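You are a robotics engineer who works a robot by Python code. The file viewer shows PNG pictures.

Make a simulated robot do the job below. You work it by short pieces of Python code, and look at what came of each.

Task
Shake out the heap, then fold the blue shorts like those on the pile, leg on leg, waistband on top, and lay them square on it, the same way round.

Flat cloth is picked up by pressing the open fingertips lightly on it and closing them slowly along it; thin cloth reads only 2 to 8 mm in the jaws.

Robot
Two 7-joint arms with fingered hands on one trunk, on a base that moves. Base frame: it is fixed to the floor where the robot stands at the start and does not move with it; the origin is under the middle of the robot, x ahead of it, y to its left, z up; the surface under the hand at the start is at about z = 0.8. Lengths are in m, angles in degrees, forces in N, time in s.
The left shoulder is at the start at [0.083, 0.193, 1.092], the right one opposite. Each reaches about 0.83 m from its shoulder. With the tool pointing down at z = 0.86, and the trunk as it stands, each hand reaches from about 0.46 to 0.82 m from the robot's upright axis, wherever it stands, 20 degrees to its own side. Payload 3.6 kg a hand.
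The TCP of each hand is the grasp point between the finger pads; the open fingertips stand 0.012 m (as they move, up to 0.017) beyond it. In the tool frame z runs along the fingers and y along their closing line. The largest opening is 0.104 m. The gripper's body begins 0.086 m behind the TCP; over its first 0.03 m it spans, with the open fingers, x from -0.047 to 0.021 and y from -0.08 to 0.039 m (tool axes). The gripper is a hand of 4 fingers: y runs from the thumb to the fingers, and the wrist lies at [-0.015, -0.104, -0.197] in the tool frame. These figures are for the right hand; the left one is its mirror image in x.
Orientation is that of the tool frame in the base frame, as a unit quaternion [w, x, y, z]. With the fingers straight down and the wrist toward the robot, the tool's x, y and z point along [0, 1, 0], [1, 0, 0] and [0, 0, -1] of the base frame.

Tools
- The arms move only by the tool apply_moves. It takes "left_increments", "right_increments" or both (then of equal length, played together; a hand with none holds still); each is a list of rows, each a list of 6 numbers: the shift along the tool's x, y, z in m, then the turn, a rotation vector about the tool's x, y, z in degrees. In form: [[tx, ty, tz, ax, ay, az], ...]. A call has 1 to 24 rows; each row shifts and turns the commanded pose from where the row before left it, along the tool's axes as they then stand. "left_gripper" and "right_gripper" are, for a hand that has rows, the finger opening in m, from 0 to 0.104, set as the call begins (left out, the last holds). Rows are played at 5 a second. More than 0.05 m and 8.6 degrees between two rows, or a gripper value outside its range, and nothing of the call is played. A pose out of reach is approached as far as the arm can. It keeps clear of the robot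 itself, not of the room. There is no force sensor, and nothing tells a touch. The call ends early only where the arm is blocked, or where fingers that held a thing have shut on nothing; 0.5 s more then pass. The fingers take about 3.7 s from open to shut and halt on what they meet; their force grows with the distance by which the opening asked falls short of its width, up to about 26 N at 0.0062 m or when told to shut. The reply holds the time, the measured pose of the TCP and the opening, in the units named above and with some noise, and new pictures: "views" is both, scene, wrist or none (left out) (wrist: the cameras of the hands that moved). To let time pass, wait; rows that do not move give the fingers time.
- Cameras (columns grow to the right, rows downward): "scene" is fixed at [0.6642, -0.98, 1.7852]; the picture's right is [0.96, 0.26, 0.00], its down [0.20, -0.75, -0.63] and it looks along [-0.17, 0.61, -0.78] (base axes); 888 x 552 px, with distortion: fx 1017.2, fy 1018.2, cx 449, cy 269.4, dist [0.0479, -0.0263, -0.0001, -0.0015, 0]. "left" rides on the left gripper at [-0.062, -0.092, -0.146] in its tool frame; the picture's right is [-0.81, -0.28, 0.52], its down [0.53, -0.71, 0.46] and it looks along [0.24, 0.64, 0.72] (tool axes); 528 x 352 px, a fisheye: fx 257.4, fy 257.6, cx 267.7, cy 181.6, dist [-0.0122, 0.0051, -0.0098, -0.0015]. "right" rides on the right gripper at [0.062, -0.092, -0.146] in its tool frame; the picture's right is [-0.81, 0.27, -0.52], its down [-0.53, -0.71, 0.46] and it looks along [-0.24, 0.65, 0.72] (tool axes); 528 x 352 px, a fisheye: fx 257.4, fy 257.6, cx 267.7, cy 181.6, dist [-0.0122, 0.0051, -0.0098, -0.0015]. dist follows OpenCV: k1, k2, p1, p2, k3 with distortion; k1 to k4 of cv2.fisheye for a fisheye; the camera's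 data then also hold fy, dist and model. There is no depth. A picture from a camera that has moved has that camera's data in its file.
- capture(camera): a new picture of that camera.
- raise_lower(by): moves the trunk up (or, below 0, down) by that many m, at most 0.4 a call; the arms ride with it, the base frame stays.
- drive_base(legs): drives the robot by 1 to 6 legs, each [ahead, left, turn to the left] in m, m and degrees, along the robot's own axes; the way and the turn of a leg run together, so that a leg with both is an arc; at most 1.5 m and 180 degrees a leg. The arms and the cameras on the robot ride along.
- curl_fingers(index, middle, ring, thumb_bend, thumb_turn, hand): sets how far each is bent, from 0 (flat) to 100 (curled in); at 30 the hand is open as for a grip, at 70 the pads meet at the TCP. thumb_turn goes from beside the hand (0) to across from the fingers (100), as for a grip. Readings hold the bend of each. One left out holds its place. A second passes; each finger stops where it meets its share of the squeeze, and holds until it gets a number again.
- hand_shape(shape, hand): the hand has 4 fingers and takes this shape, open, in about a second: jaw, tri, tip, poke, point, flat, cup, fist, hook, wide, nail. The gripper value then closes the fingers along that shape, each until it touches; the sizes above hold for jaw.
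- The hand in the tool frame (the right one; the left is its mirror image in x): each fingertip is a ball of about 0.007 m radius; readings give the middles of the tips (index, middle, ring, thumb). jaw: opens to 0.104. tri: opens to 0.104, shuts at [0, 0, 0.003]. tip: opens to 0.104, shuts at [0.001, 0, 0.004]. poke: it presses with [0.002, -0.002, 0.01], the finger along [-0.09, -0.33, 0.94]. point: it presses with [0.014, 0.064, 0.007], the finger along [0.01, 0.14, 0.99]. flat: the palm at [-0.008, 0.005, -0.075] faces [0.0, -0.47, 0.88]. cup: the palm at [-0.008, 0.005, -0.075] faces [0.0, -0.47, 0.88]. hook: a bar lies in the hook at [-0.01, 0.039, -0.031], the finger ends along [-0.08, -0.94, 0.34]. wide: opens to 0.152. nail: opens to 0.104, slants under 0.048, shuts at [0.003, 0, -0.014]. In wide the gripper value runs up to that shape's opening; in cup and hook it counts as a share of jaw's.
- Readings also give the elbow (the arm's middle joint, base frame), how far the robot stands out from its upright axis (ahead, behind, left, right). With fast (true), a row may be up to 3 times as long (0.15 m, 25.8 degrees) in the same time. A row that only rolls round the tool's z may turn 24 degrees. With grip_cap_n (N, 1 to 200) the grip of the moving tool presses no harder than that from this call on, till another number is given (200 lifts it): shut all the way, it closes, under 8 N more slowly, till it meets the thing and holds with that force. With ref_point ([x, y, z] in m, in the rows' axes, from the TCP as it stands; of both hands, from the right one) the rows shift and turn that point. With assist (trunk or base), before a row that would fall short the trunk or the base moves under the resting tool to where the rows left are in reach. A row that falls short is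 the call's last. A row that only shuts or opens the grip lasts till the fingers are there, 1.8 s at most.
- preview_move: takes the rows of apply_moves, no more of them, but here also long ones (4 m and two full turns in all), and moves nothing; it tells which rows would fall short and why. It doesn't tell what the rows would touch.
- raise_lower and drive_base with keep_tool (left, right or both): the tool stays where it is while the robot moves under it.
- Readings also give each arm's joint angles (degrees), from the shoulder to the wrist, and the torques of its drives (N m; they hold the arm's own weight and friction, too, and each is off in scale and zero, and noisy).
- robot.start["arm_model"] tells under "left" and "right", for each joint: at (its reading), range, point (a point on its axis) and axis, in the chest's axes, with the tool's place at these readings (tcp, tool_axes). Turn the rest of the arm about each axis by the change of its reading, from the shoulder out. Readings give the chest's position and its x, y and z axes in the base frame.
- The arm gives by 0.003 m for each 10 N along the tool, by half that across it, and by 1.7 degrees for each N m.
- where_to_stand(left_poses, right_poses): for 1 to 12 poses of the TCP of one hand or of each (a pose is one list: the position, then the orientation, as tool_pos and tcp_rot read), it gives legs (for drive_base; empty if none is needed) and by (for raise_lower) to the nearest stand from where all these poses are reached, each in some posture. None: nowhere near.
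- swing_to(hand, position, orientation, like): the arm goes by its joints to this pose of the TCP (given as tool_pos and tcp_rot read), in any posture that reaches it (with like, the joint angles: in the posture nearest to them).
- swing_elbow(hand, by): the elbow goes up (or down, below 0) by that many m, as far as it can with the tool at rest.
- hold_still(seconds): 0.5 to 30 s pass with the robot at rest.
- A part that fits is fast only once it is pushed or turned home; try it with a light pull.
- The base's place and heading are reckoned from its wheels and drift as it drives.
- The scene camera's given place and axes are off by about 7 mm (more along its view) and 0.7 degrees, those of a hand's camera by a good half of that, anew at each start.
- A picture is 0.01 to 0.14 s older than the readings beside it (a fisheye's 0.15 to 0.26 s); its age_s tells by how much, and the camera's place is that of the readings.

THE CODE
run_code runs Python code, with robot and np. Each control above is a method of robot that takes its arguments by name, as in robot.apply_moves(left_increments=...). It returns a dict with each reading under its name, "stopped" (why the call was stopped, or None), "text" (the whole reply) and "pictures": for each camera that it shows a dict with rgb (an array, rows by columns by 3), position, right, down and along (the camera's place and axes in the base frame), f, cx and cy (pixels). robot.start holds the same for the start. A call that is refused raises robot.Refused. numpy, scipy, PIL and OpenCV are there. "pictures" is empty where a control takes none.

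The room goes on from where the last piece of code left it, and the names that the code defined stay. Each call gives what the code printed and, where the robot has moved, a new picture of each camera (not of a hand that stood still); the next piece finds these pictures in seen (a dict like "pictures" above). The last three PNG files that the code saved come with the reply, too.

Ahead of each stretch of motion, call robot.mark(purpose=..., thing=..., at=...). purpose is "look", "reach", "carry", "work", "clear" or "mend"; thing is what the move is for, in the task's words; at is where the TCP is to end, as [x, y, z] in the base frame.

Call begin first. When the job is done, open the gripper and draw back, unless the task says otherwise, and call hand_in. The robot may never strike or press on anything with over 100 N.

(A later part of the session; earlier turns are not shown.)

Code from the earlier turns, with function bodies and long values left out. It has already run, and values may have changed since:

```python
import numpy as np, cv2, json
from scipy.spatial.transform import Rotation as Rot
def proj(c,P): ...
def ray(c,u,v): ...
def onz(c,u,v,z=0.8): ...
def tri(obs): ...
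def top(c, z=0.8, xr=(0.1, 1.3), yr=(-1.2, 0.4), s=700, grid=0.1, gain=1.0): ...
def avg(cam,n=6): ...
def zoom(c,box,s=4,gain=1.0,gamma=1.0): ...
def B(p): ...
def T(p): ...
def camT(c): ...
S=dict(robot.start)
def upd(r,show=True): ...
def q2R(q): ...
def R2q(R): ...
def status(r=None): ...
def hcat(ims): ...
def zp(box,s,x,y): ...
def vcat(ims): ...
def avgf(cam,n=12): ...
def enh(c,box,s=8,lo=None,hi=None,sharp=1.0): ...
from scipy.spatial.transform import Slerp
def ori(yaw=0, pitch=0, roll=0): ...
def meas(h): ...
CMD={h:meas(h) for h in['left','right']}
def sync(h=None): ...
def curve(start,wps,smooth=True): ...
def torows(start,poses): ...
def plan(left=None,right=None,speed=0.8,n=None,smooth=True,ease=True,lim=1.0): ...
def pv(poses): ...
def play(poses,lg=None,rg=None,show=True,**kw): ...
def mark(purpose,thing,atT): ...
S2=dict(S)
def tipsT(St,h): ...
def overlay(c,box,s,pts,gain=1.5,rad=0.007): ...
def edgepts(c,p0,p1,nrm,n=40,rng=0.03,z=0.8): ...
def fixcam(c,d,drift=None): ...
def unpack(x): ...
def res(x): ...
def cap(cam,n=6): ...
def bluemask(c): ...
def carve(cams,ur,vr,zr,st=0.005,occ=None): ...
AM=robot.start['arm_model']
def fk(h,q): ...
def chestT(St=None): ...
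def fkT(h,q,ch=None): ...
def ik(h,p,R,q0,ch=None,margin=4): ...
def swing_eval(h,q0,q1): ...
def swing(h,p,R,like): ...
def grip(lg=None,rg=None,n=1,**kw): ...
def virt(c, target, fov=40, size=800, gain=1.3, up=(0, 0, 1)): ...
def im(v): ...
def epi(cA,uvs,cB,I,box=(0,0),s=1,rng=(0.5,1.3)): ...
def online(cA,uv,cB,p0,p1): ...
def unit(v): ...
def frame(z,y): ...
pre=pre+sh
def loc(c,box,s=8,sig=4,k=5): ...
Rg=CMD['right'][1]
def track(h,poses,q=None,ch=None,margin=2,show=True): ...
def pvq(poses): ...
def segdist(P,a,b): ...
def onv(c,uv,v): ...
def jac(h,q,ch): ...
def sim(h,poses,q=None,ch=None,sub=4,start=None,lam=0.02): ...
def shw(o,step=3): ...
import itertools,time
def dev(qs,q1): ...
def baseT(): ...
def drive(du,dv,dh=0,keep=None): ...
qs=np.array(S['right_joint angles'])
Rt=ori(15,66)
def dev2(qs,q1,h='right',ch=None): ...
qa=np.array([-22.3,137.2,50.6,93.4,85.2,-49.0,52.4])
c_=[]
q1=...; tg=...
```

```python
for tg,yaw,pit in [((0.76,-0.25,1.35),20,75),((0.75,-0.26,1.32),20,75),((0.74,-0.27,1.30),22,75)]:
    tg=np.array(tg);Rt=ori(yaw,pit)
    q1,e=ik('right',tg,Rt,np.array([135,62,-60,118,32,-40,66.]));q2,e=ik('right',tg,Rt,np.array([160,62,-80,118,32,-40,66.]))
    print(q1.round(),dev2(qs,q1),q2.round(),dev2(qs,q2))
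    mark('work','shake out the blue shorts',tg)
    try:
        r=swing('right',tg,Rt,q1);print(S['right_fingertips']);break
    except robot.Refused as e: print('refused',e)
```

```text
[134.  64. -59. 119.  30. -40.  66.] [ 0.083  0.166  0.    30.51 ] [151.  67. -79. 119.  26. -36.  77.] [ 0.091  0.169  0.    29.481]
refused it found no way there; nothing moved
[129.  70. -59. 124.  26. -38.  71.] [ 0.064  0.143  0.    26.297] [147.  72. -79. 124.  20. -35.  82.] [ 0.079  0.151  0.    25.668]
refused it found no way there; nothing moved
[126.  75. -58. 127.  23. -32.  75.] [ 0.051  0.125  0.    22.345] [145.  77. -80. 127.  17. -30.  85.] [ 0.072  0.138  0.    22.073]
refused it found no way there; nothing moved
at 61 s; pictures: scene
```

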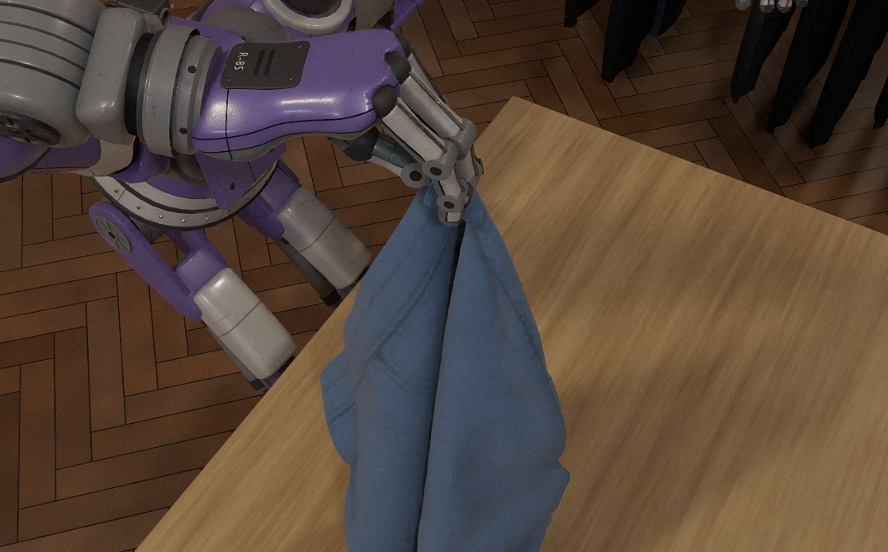

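```python
ch1=chestT(S2)
def mkposes(start,wps,N):
    L,f=curve(start,wps);w=np.ones(N);w[0]=w[-1]=0.5;return [f(a) for a in np.cumsum(w)/w.sum()]
tests=[([16.1,83.0,61.3,114.9,89.2,-98.1,18.8],[((0.69,-0.45,0.96),ori(0))],10,[-22.3,137.2,50.6,93.4,85.2,-49,52.4]),
([73.5,109.4,-29.6,118.4,133.1,-18.3,-24.9],[(pre,Rg)],13,[-43.5,139.6,52.4,111.7,133.3,92.6,-9.0]),
([-66.5,146.6,87,95.4,125.3,72.1,-21.2],[((0.72,-0.39,1.20),ori(40,65,10)),((0.69,-0.43,1.37),ori(25,42,0))],14,[15.8,146.7,32.2,70.7,-16.7,29.8,158.4])]
for q,w,N,real in tests:
    st=fkT('right',q,ch1)[:2];print('real',real)
    for lam in(0.005,0.02,0.05,0.1):
        o=sim('right',mkposes(st,w,N),q,ch1,lam=lam);print('   ',lam,o[-1][0].round(),round(max(x[1] for x in o),1))
```

```text
real [-22.3, 137.2, 50.6, 93.4, 85.2, -49, 52.4]
    0.005 [-22. 137.  51.  94.  85. -49.  53.] 0.0
    0.02 [-22. 137.  51.  94.  85. -49.  53.] 0.0
    0.05 [-22. 137.  51.  94.  85. -49.  53.] 0.1
    0.1 [-22. 137.  51.  94.  85. -49.  53.] 0.6
real [-43.5, 139.6, 52.4, 111.7, 133.3, 92.6, -9.0]
    0.005 [-40. 142.  47. 112. 136.  96.  -6.] 0.0
    0.02 [-40. 142.  47. 112. 136.  96.  -6.] 0.2
    0.05 [-40. 142.  47. 112. 136.  96.  -6.] 3.2
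    0.1 [ 62.  24. -27. 112. 106.  30. -46.] 35.8
real [15.8, 146.7, 32.2, 70.7, -16.7, 29.8, 158.4]
    0.005 [-23. 135. 107.  71.  92. -57.   9.] 0.9
    0.02 [-20. 135. 103.  71.  95. -56.   9.] 2.3
    0.05 [-15. 134.  93.  71. 101. -52.   8.] 5.3
    0.1 [-10. 134.  85.  72. 106. -48.   7.] 8.9
at 61 s; pictures: none, as the robot has not moved
```

```python
def marg(h,o):
    rg=np.array(AM[h]['range']);Q=np.array([x[0] for x in o]);m=np.minimum(Q-rg[:,0],rg[:,1]-Q).min(0);return m.min().round(),int(m.argmin())+1
out=[]
for (u1,v1,z1),y1,p1 in itertools.product([(0.72,-0.40,1.35),(0.71,-0.38,1.30)],(20,32),(72,85)):
    ps=plan(right=[((u1,v1,z1),ori(y1,p1)),((0.78,-0.30,1.38),ori(5,72))],speed=0.8)
    s=''
    for lam in(0.005,0.03):
        o=sim('right',ps['right'],lam=lam,sub=3);s+=f" {o[-1][0].round()} {marg('right',o)} {max(x[1] for x in o):.0f}"
    print(z1,y1,p1,len(o),s)
```

```text
1.35 20 72 9  [ 37. 146.  15. 113.   3. -33. 143.] (np.float64(1.0), 2) 0 [ 37. 146.  14. 113.   2. -32. 145.] (np.float64(1.0), 2) 0
1.35 20 85 11  [ 37. 146.  15. 113.   3. -33. 143.] (np.float64(1.0), 2) 0 [ 37. 146.  14. 113.   2. -32. 144.] (np.float64(1.0), 2) 0
1.35 32 72 10  [ 36. 145.  16. 113.   4. -33. 141.] (np.float64(2.0), 2) 0 [ 37. 147.  13. 113.   1. -32. 146.] (np.float64(0.0), 2) 0
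1.35 32 85 12  [ -3. 118.  75. 113.  29. -45.  79.] (np.float64(19.0), 7) 0 [  7. 119.  63. 113.  28. -43.  86.] (np.float64(19.0), 7) 9
1.3 20 72 9  [ 37. 146.  14. 113.   2. -32. 144.] (np.float64(1.0), 2) 0 [ 37. 147.  14. 113.   2. -32. 145.] (np.float64(0.0), 2) 0
1.3 20 85 11  [ 34. 140.  20. 113.   9. -33. 131.] (np.float64(7.0), 2) 0 [ 35. 142.  18. 113.   6. -33. 136.] (np.float64(5.0), 2) 1
1.3 32 72 10  [ 36. 145.  16. 113.   4. -33. 141.] (np.float64(2.0), 2) 0 [ 37. 146.  14. 113.   2. -32. 144.] (np.float64(1.0), 2) 2
1.3 32 85 12  [ 38. 140.   7. 112. 164.  30. -25.] (np.float64(0.0), 5) 56 [ 38. 140.   7. 112. 164.  30. -25.] (np.float64(0.0), 5) 56
at 61 s; pictures: none, as the robot has not moved
```

```python
for w1 in [((0.72,-0.40,1.35),ori(20,80)),((0.71,-0.39,1.31),ori(18,85))]:
  for w2 in [((0.78,-0.30,1.38),ori(0,68)),((0.78,-0.32,1.40),ori(-8,62))]:
    ps=plan(right=[w1,w2],speed=0.8)
    o=sim('right',ps['right'],lam=0.01,sub=3);print(o[-1][0].round(),marg('right',o),max(x[1] for x in o).round())
    cont=mkposes(ps['right'][-1],[((0.90,-0.30,1.34),ori(0,60)),((0.80,-0.30,1.0),ori(0,45)),((0.66,-0.30,0.84),ori(0,25))],20)
    o2=sim('right',cont,q=o[-1][0],lam=0.01,sub=3);print('    ',[ (x[0].round().tolist(),round(x[1])) for x in o2[4::5]])
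    print('    ',pvq({'right':ps['right']+cont[1::2]}))
```

```text
[ 36. 145.  20. 112.  23. -34. 123.] (np.float64(2.0), 2) 0.0
     [([9.0, 146.0, 34.0, 90.0, 32.0, -29.0, 107.0], 0), ([1.0, 132.0, 33.0, 116.0, 13.0, -46.0, 116.0], 0), ([-14.0, 125.0, 27.0, 133.0, -3.0, -61.0, 122.0], 0), ([-25.0, 121.0, 18.0, 144.0, -8.0, -69.0, 122.0], 6)]
     right hand would fall short: row 20 (row 20: joint 4 at its end (1 is at the shoulder); short by 0.015 m and 1.0 degrees; the last pose is in reach with the trunk moved by 0.05 m; with assist the robot looks for a place from which the rows are in reach)
[ 34. 146.  26. 104.  50. -37.  96.] (np.float64(1.0), 2) 0.0
     [([8.0, 144.0, 37.0, 90.0, 33.0, -30.0, 103.0], 0), ([-1.0, 131.0, 36.0, 116.0, 14.0, -47.0, 113.0], 0), ([-16.0, 123.0, 30.0, 132.0, -2.0, -61.0, 119.0], 0), ([-26.0, 119.0, 21.0, 144.0, -8.0, -68.0, 120.0], 6)]
     right hand would fall short: row 22 (row 22: joint 4 at its end (1 is at the shoulder); short by 0.016 m and 1.0 degrees; the last pose is in reach with the trunk moved by 0.05 m; with assist the robot looks for a place from which the rows are in reach)
[ 35. 145.  21. 112.  23. -34. 122.] (np.float64(2.0), 2) 0.0
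     [([9.0, 146.0, 34.0, 90.0, 32.0, -29.0, 107.0], 0), ([1.0, 132.0, 33.0, 116.0, 13.0, -46.0, 116.0], 0), ([-14.0, 125.0, 27.0, 133.0, -3.0, -61.0, 122.0], 0), ([-25.0, 121.0, 18.0, 144.0, -8.0, -69.0, 122.0], 6)]
     right hand would fall short: row 21 (row 21: joint 4 at its end (1 is at the shoulder); short by 0.015 m and 1.0 degrees; the last pose is in reach with the trunk moved by 0.05 m; with assist the robot looks for a place from which the rows are in reach)
[ 35. 147.  25. 104.  50. -37.  98.] (np.float64(0.0), 2) 0.0
     [([8.0, 144.0, 37.0, 90.0, 33.0, -30.0, 103.0], 0), ([-1.0, 131.0, 36.0, 116.0, 14.0, -47.0, 113.0], 0), ([-16.0, 123.0, 30.0, 132.0, -2.0, -61.0, 119.0], 0), ([-26.0, 119.0, 21.0, 144.0, -8.0, -68.0, 120.0], 6)]
     right hand would fall short: row 23 (row 23: joint 4 at its end (1 is at the shoulder); short by 0.016 m and 1.0 degrees; the last pose is in reach with the trunk moved by 0.05 m; with assist the robot looks for a place from which the rows are in reach)
at 61 s; pictures: scene
```

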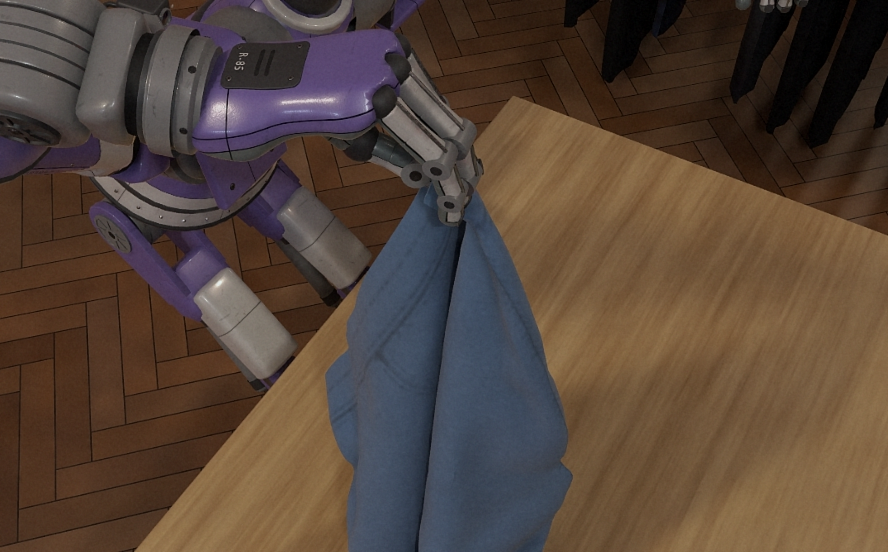

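```python
ps=plan(right=[((0.72,-0.40,1.35),ori(20,80)),((0.79,-0.30,1.40),ori(0,66))],left=[((0.66,-0.03,1.09),ori(-50,42))],speed=0.7)
shw(sim('left',ps['left']),20);t=pvq(ps);print(t)
if 'every row' in t:
    mark('work','shake out the blue shorts',(0.79,-0.30,1.40))
    r=play(ps);print(S['right_fingertips'])
```

```text
0 [114.  73. -49. 106. 121. -53. -21.] 0.0 0.0 [0.4  0.41 1.09]
11 [110.  67. -57. 139.  62. -37.  40.] 0.0 0.0 [0.43 0.39 1.07]
every row is in reach
t 64.2 stopped None base [0.1736, -0.1249, -15.5] chest [0.2375, -0.1424, 1.1025] trunk [-0.323, 0.213]
  left T pos [ 0.66  -0.031  1.09 ] y [ 0.48 -0.57  0.67] z [ 0.43 -0.51 -0.74] w 0.0704 q [110.4, 67.0, -57.5, 139.4, 61.7, -36.2, 39.7]
  right T pos [ 0.791 -0.3    1.399] y [ 0.41 -0.    0.91] z [ 0.91  0.   -0.41] w 0.0 q [33.9, 146.7, 22.7, 104.9, 33.2, -29.2, 113.8]
  err left [ 0.1 -0.7 -0.2] mm 0.1 deg
  err right [ 0.7 -0.1 -0.8] mm 0.2 deg
[[0.0083, 0.0057, 0.0052], [-0.0101, 0.0024, 0.0047], [-0.0276, 0.0, 0.0016], [0.001, -0.0076, 0.0041]]
at 64 s; pictures: scene, right, left
```

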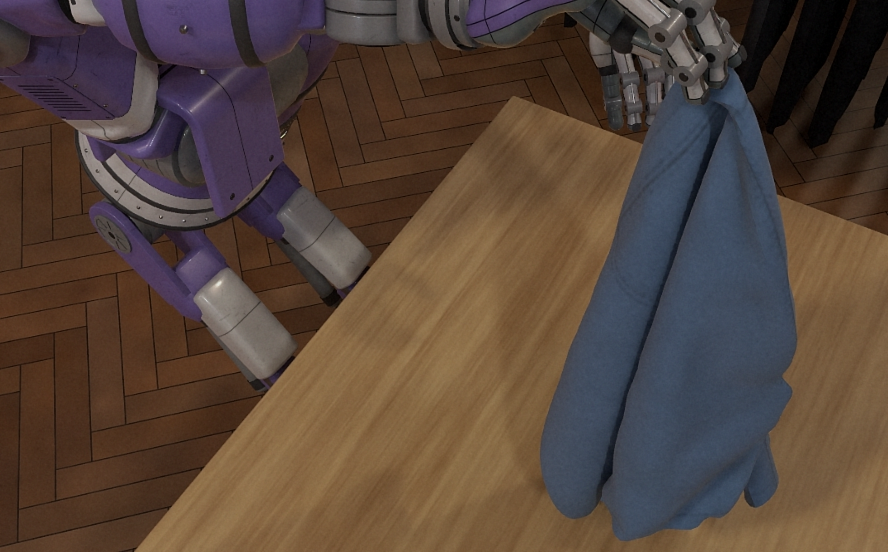

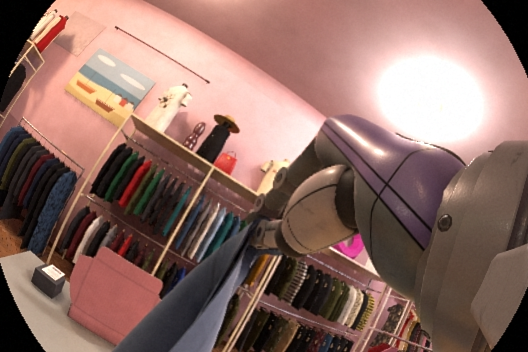

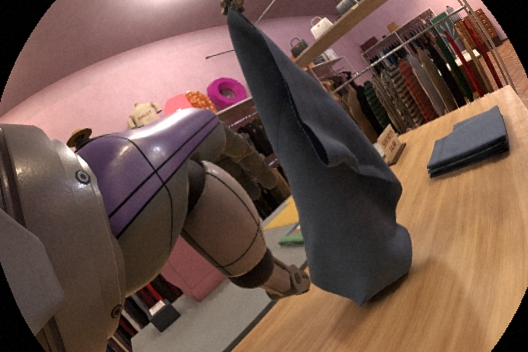

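```python
robot.capture(camera='scene');time.sleep(1.5)
cL=cap('left',10);cS=cap('scene',5)
vL=virt(cL,(0.77,-0.30,1.08),75,1000,2.2)
im(vL).save('a.png')
hcat([loc(cL,(225,10,420,310),4,3,5)]).save('b.png')
zoom(cS,(520,60,820,552),2,2.0).save('c.png')
```

```text
at 69 s; pictures: a.png, b.png, c.png
```

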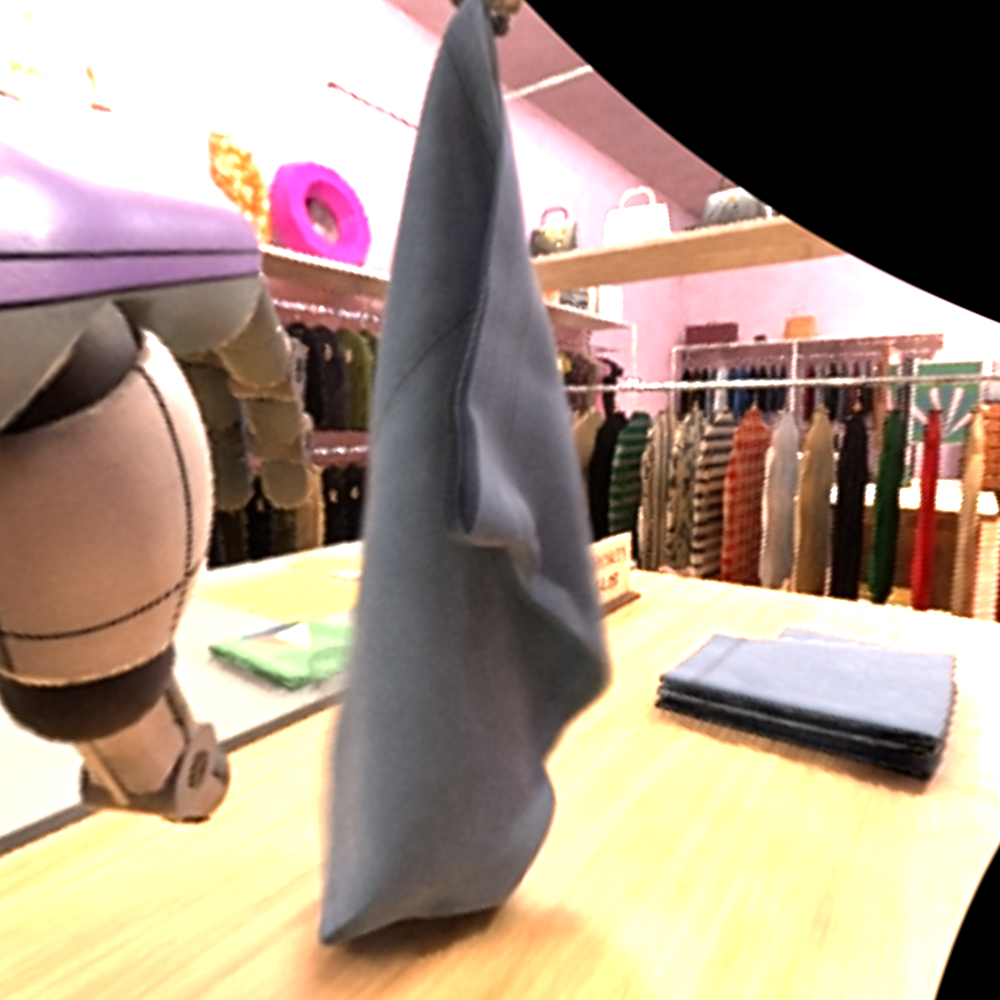

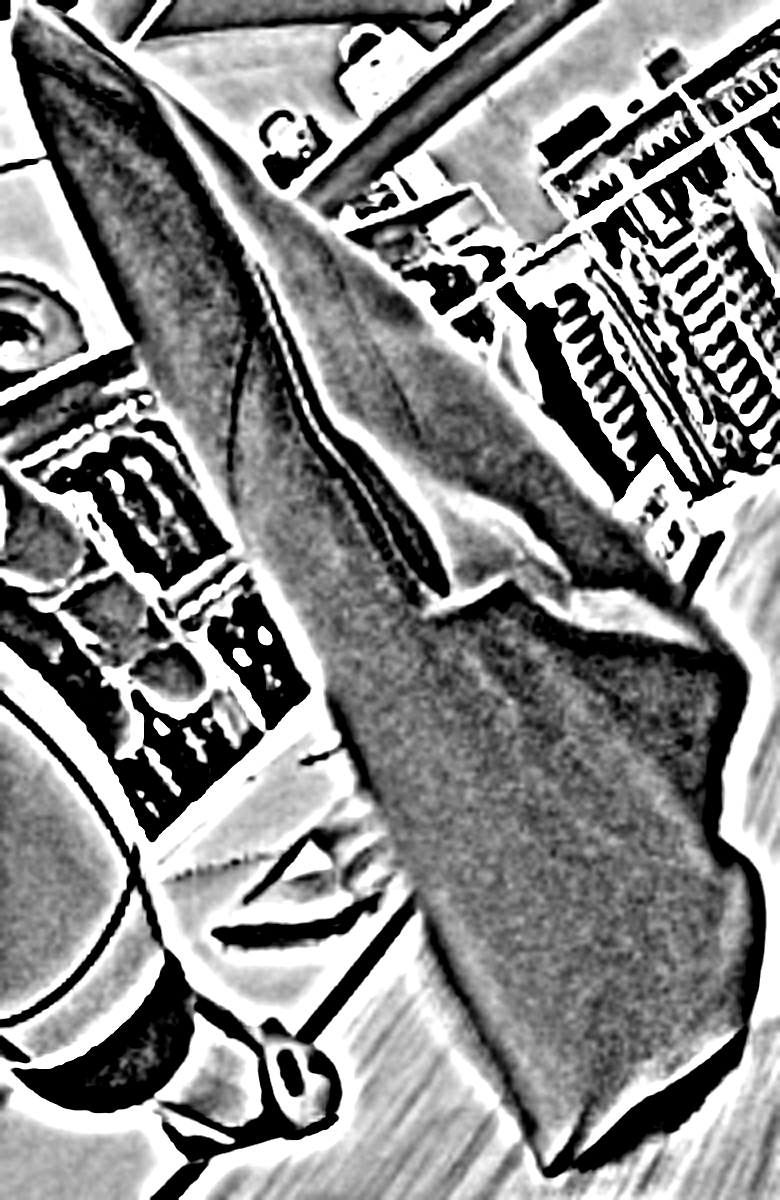

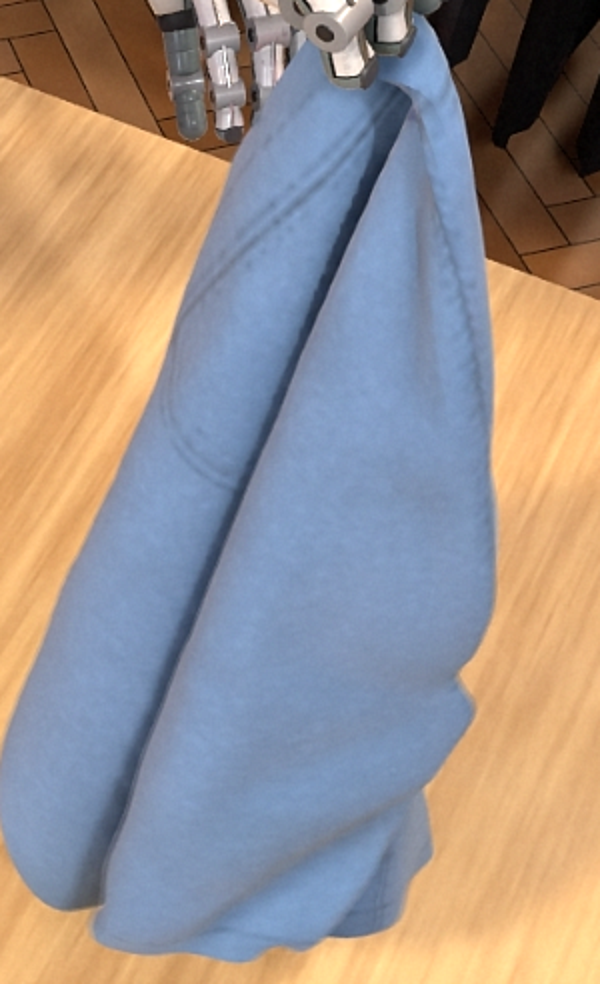

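```python
time.sleep(1.9)
cLa=cap('left',6);vLa=virt(cLa,(0.77,-0.30,1.1),36,900,2.6)
print(cLa['position'])
d=ray(vL,462,538)
for t in(0.2,0.24,0.28,0.32,0.36): P=vL['position']+t*d;print(t,P,np.linalg.norm(P-CMD['right'][0]).round(3),proj(cS,P))
hcat([im(vLa),loc(vLa,(0,0,900,900),1,12,5)]).save('a.png')
def hs(yaw,down=0,tw=0):
    # left hand, index up; z heading yaw, dipping by down
    a=np.radians(yaw);z=np.array([np.cos(a)*np.cos(np.radians(down)),np.sin(a)*np.cos(np.radians(down)),-np.sin(np.radians(down))]);y=np.array([-np.sin(a),np.cos(a),0])
    return frame(z,y)@Rot.from_euler('z',tw,degrees=True).as_matrix()
for yaw,dn in[(-66,0),(-66,20),(-80,20)]:
    R=hs(yaw,dn);g=np.array([0.745,-0.235,1.07])
    ps=plan(left=[(g-0.11*R[:,2],R),(g,R)])
    o=sim('left',ps['left'],lam=0.01,sub=3);print(yaw,dn,len(o),o[-1][0].round(),marg('left',o),o[-1][3],pvq(ps))
    cont=mkposes(ps['left'][-1],[((0.85,0.03,1.36),ori(0,60)),((0.80,0.03,1.0),ori(0,45)),((0.68,0.03,0.84),ori(0,20))],24)
    o2=sim('left',cont,q=o[-1][0],lam=0.01,sub=3);print('    ',marg('left',o2),[(x[0].round().astype(int).tolist(),round(x[1])) for x in o2[5::6]])
```

```text
[0.5114 0.0584 1.1361]
0.2 [ 0.6357 -0.094   1.0995] 0.396 [578.0215 142.5069]
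0.24 [ 0.6606 -0.1245  1.0922] 0.377 [586.7747 176.6617]
0.28 [ 0.6854 -0.155   1.0848] 0.362 [595.8902 212.1714]
0.32 [ 0.7103 -0.1854  1.0775] 0.351 [605.3948 249.1319]
0.36 [ 0.7351 -0.2159  1.0702] 0.345 [615.3176 287.6494]
-66 0 18 [ 73.   3. -48. 118. -11. -62. 126.] (np.float64(0.0), 4) [0.4989 0.1075 0.863 ] every row is in reach
     (np.float64(4.0), 4) [([120, 19, -35, 103, 26, -83, 82], 0), ([134, 28, -50, 96, 21, -78, 47], 0), ([103, 42, -59, 126, 6, -83, 67], 0), ([80, 47, -70, 140, 5, -93, 77], 0)]
-66 20 17 [100.  11. -62. 117.  12. -82. 133.] (np.float64(1.0), 4) [0.5774 0.1502 0.9841] every row is in reach
     (np.float64(4.0), 4) [([136, 26, -53, 97, 38, -84, 84], 0), ([143, 33, -63, 96, 28, -75, 57], 0), ([114, 46, -76, 127, 7, -82, 79], 0), ([96, 49, -86, 140, 8, -91, 88], 0)]
-80 20 16 [100.  18. -59. 115.  27. -64. 123.] (np.float64(5.0), 4) [0.572  0.1873 0.9874] every row is in reach
     (np.float64(4.0), 4) [([138, 29, -55, 94, 48, -77, 80], 0), ([145, 34, -67, 96, 29, -73, 59], 0), ([118, 46, -79, 127, 8, -82, 81], 0), ([99, 49, -90, 140, 9, -91, 91], 0)]
at 71 s; pictures: scene, a.png
```

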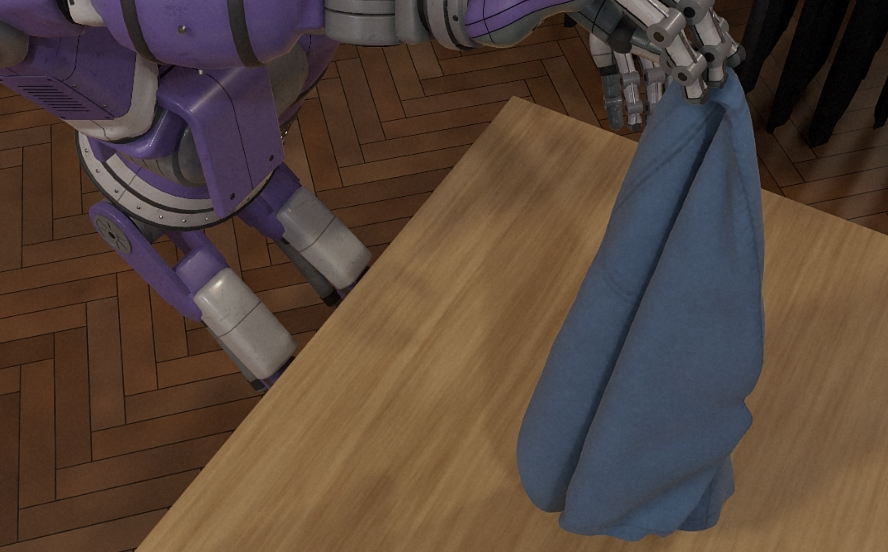

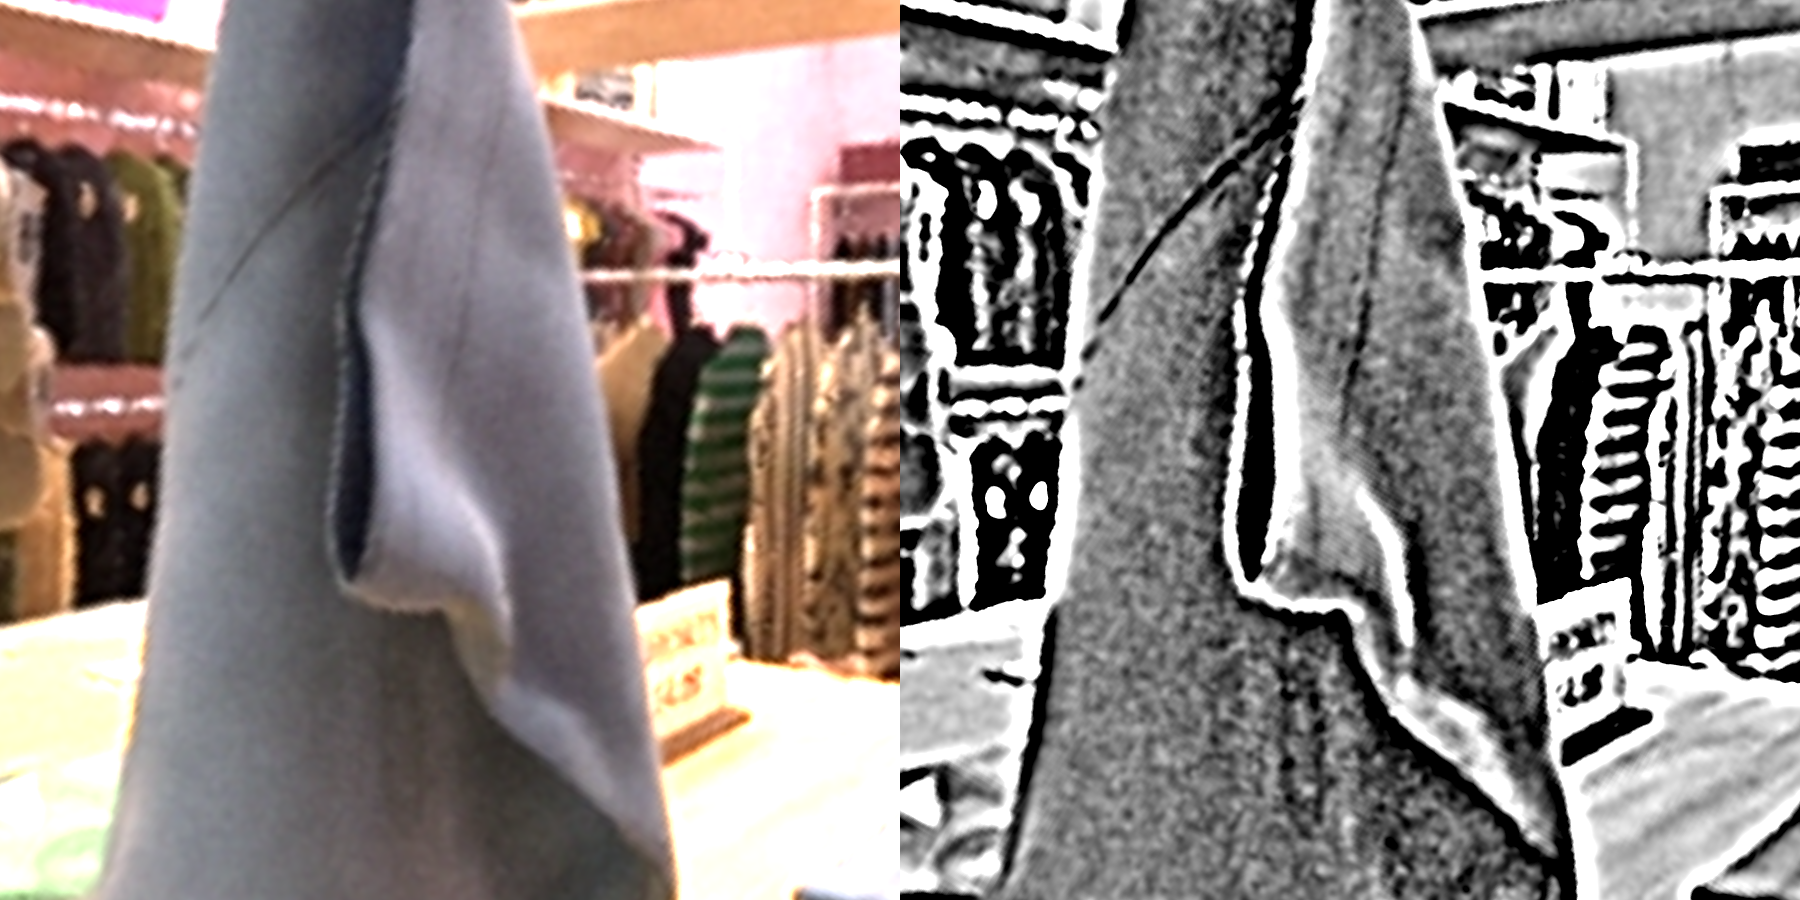

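```python
def cen(c):
    im_=c['rgb'].astype(int);m=(im_[...,2]>im_[...,0]+18)&(im_[...,1]>im_[...,0]+8);y,x=np.nonzero(m);return np.round([x.mean(),y.mean(),len(x)],1)
for i in range(24):
    r=robot.capture(camera='scene');print(r.get('time'),cen(r['pictures']['scene']),end='; ');time.sleep(0.15)
```

```text
None [  663.2   333.5 56977. ]; None [  663.    333.5 56887. ]; None [  663.    333.5 57084. ]; None [  663.    333.4 56998. ]; None [  662.7   333.9 57037. ]; None [  663.    333.6 57171. ]; None [  663.1   333.6 56979. ]; None [  662.9   333.5 57034. ]; None [  663.    333.8 57154. ]; None [  663.    333.2 57015. ]; None [  662.8   333.6 56953. ]; None [  662.9   333.4 57103. ]; None [  662.9   333.4 57125. ]; None [  663.    333.3 56962. ]; None [  662.9   333.7 57094. ]; None [  663.    333.4 56956. ]; None [  663.    333.4 57017. ]; None [  663.2   333.5 57071. ]; None [  663.1   333.3 57069. ]; None [  663.    333.3 57192. ]; None [  663.    333.6 57077. ]; None [  663.    333.8 57121. ]; None [  663.1   333.5 57068. ]; None [  662.7   334.  57105. ];
at 71 s; pictures: none, as the robot has not moved
```

```python
cLa=cap('left',10);cSa=cap('scene',3);vLa=virt(cLa,(0.77,-0.30,1.1),36,900,2.6)
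Rl=hs(-80,18)
preL=np.array([0.735,-0.115,1.095])
ps=plan(left=[((0.71,-0.065,1.10),ori(-60,50,-18)),(preL,Rl)],speed=0.8)
o=sim('left',ps['left'],lam=0.01,sub=3);print(len(o),o[-1][0].round(),marg('left',o),o[-1][3]);t=pvq(ps);print(t)
if 'every row' in t:
    mark('reach','other waistband corner of the blue shorts',(0.745,-0.24,1.08))
    r=play(ps,lg=0.055)
    for i in range(10):
        r=robot.capture(camera='scene');print(cen(r['pictures']['scene']),end='; ');time.sleep(0.15)
```

```text
14 [ 93.  36. -44. 126.  42. -61. 114.] (np.float64(8.0), 4) [0.5252 0.2837 0.9786]
every row is in reach
t 75.1 stopped None base [0.1736, -0.1249, -15.5] chest [0.2378, -0.1424, 1.1025] trunk [-0.323, 0.213]
  left T pos [ 0.735 -0.116  1.095] y [0.98 0.18 0.01] z [ 0.17 -0.94 -0.31] w 0.0542 q [92.8, 35.8, -43.6, 126.4, 41.6, -61.2, 113.4]
  right T pos [ 0.79  -0.301  1.4  ] y [ 0.41 -0.    0.91] z [ 0.91  0.   -0.41] w 0.0 q [34.1, 146.6, 22.6, 104.9, 33.0, -29.1, 113.8]
  err left [ 0.3 -0.8  0.1] mm 0.3 deg
[  661.8   333.1 57085. ]; [  662.    333.2 57144. ]; [  661.9   333.  57235. ]; [  661.9   333.3 57328. ]; [  661.8   333.3 57184. ]; [  662.    333.1 57248. ]; [  661.8   333.2 57298. ]; [  662.1   333.2 57251. ]; [  661.9   333.1 57345. ]; [  662.    333.1 57308. ];
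at 75 s; pictures: scene, left
```

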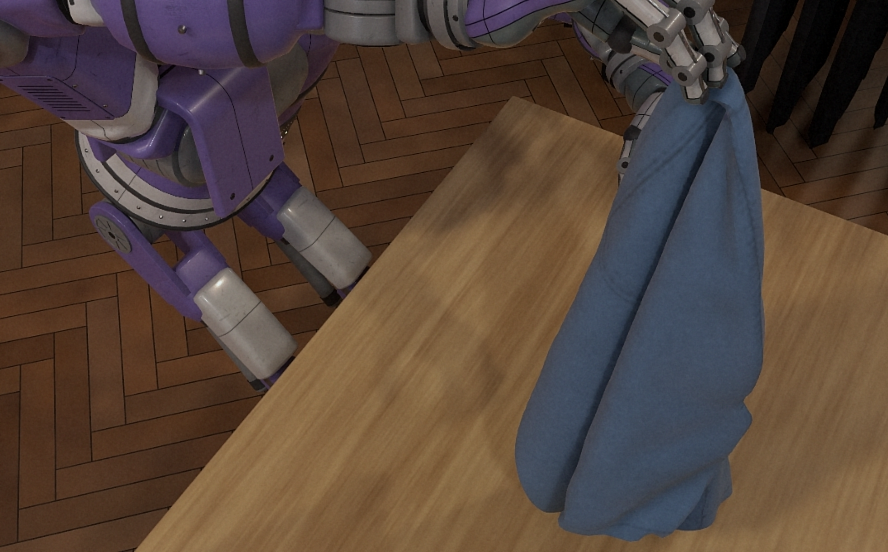

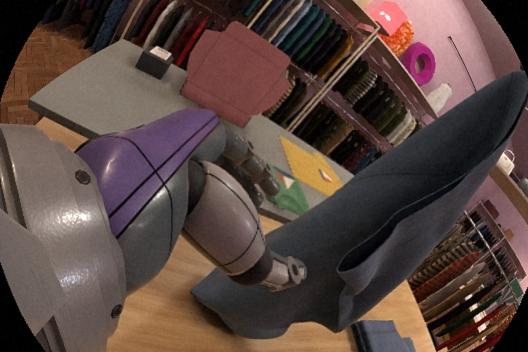

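```python
cLb=cap('left',16);vLb=virt(cLb,(0.75,-0.26,1.1),50,900,2.8)
print(cLa['position'],cLb['position'])
hcat([im(vLa),im(vLb)]).save('a.png')
hcat([loc(vLa,(0,0,900,900),1,12,4),loc(vLb,(0,0,900,900),1,9,4)]).save('b.png')
```

```text
[0.5114 0.0584 1.1361] [ 0.6244 -0.0146  1.1935]
code26:4: RuntimeWarning: invalid value encountered in log
  g=c['f32'][box[1]:box[3],box[0]:box[2]].mean(2);g=np.log(g+8)
code26:7: RuntimeWarning: invalid value encountered in cast
  return Image.fromarray((np.clip(cv2.resize(o,None,fx=s,fy=s,interpolation=cv2.INTER_CUBIC),0,1)*255).astype(np.uint8)).convert('RGB')
at 75 s; pictures: a.png, b.png
```

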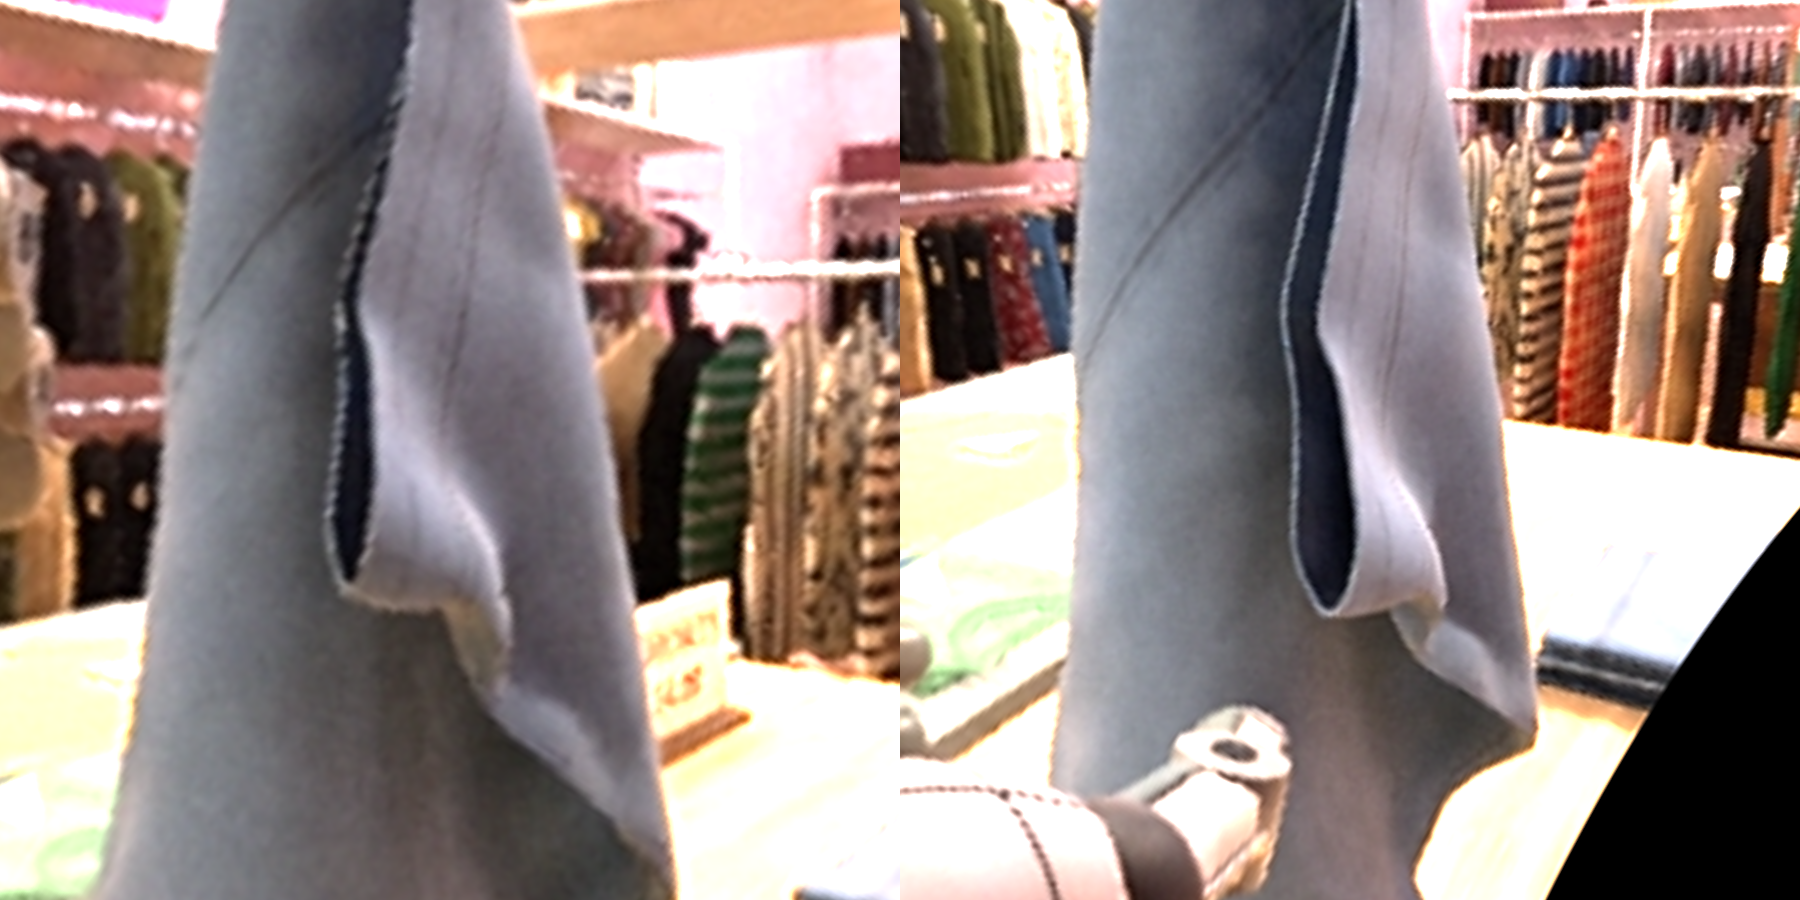

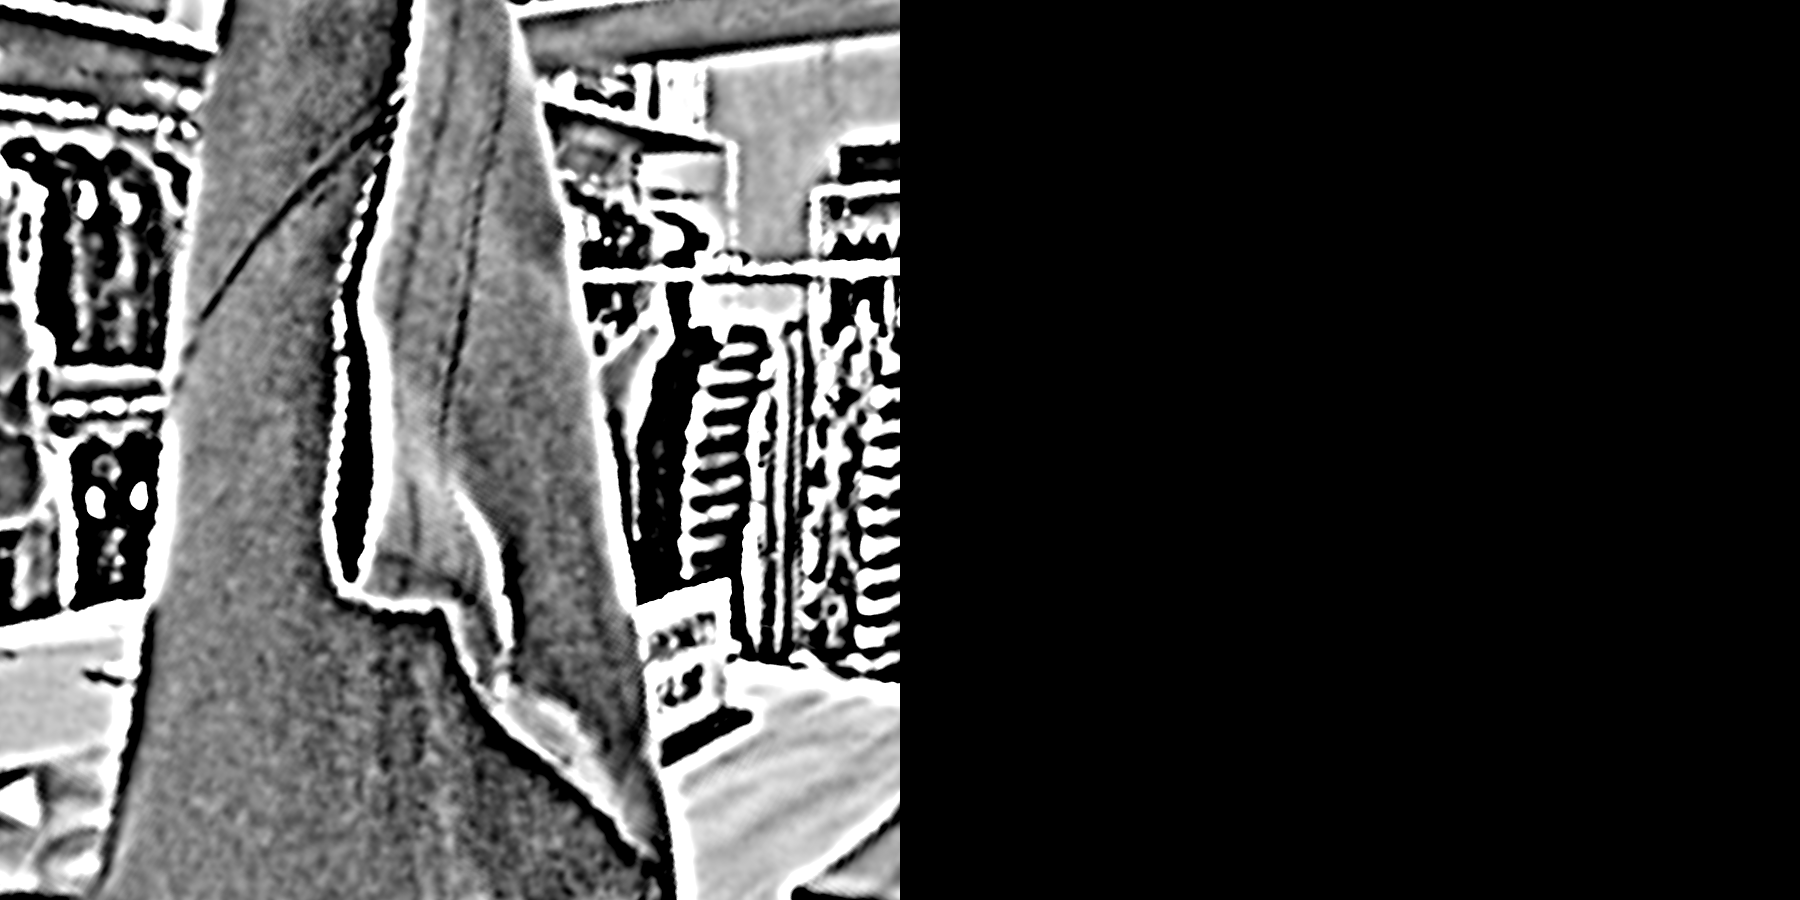

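```python
pp={}
for nm,a,b in[('tip',(348,594),(428,613)),('base',(443,612),(492,608)),('kink',(362,305),(418,325)),('pleat',(498,692),(527,652)),('seam',(370,553),(452,580)),('bulge',(503,590),(545,590))]:
    P,e=tri([(vLa,*a),(vLb,*b)]);pp[nm]=P;print(nm,P,e)
I=im(vLa);ub=[(455,545),(450,450),(432,370),(396,545),(395,450),(386,330)]
epi(vLb,ub,vLa,I,(0,0),1,(0.2,0.4)).save('a.png')
```

```text
tip [ 0.7318 -0.2072  1.073 ] [array([ 9.3, -5.4]), array([-8.7,  6. ])]
base [ 0.7252 -0.2359  1.0636] [array([ 2.7, -1.7]), array([-2.5,  1.7])]
kink [ 0.7402 -0.2214  1.1451] [array([ 3.7, -3. ]), array([-3.8,  3.2])]
pleat [ 0.7241 -0.2606  1.0369] [array([ 2.4, -1.5]), array([-2.1,  1.5])]
seam [ 0.7246 -0.207   1.0841] [array([ 8.8, -5.6]), array([-8.4,  6. ])]
bulge [ 0.7117 -0.2433  1.0695] [array([ 0.4, -0.3]), array([-0.4,  0.3])]
at 75 s; pictures: a.png
```

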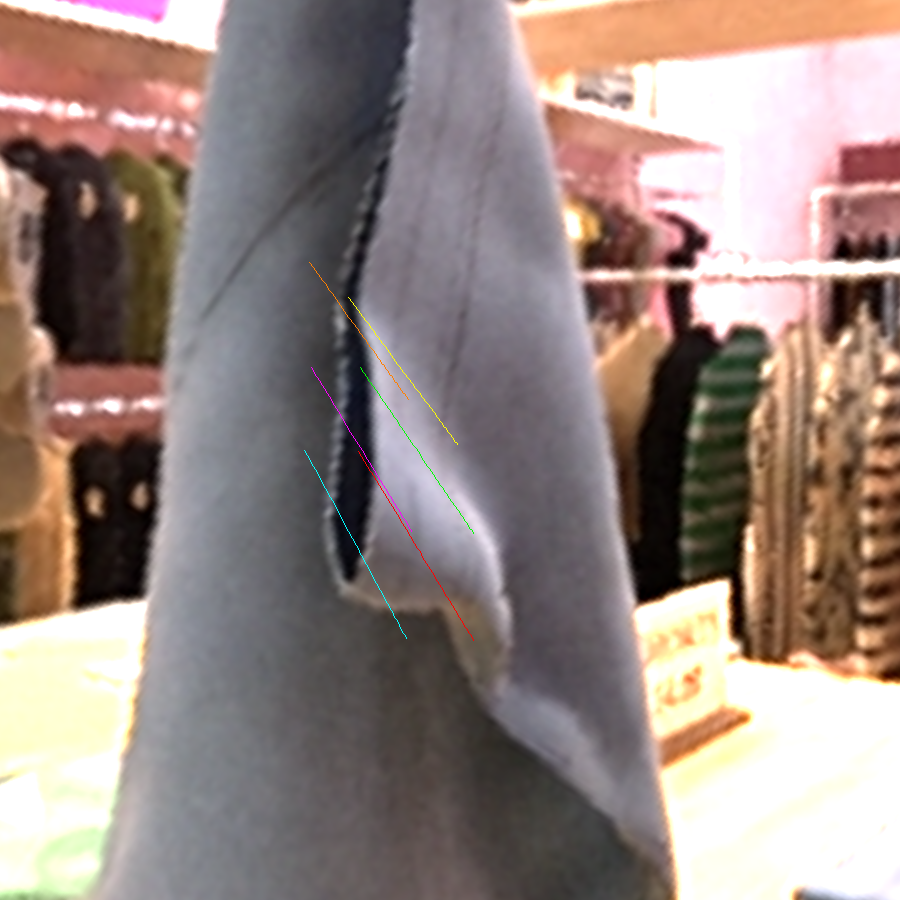

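```python
Rl=hs(-90,14)
gL=np.array([0.731,-0.238,1.092])
ps=plan(left=[(gL-0.06*Rl[:,2],Rl),(gL,Rl)],speed=0.45)
t=pvq(ps);print(t)
mark('reach','other waistband corner of the blue shorts',gL)
r=play(ps)
cLc=cap('left',6)
I=overlay(cLc,(200,110,400,330),5,list(tipsT(S,'left'))+[pp['tip'],pp['base']],2.8,0.003);I.save('a.png')
```

```text
every row is in reach
t 77.1 stopped None base [0.1736, -0.1249, -15.5] chest [0.2377, -0.1424, 1.1026] trunk [-0.323, 0.213]
  left T pos [ 0.731 -0.24   1.092] y [ 1.  0. -0.] z [ 0.   -0.97 -0.24] w 0.0542 q [95.4, 17.6, -51.6, 113.3, 36.7, -54.4, 111.1]
  right T pos [ 0.79  -0.301  1.4  ] y [ 0.41 -0.    0.91] z [ 0.91  0.   -0.41] w 0.0 q [34.0, 146.6, 22.6, 104.9, 33.0, -29.1, 113.8]
  err left [-0.1 -1.7  0.5] mm 0.2 deg
at 77 s; pictures: scene, left, a.png
```

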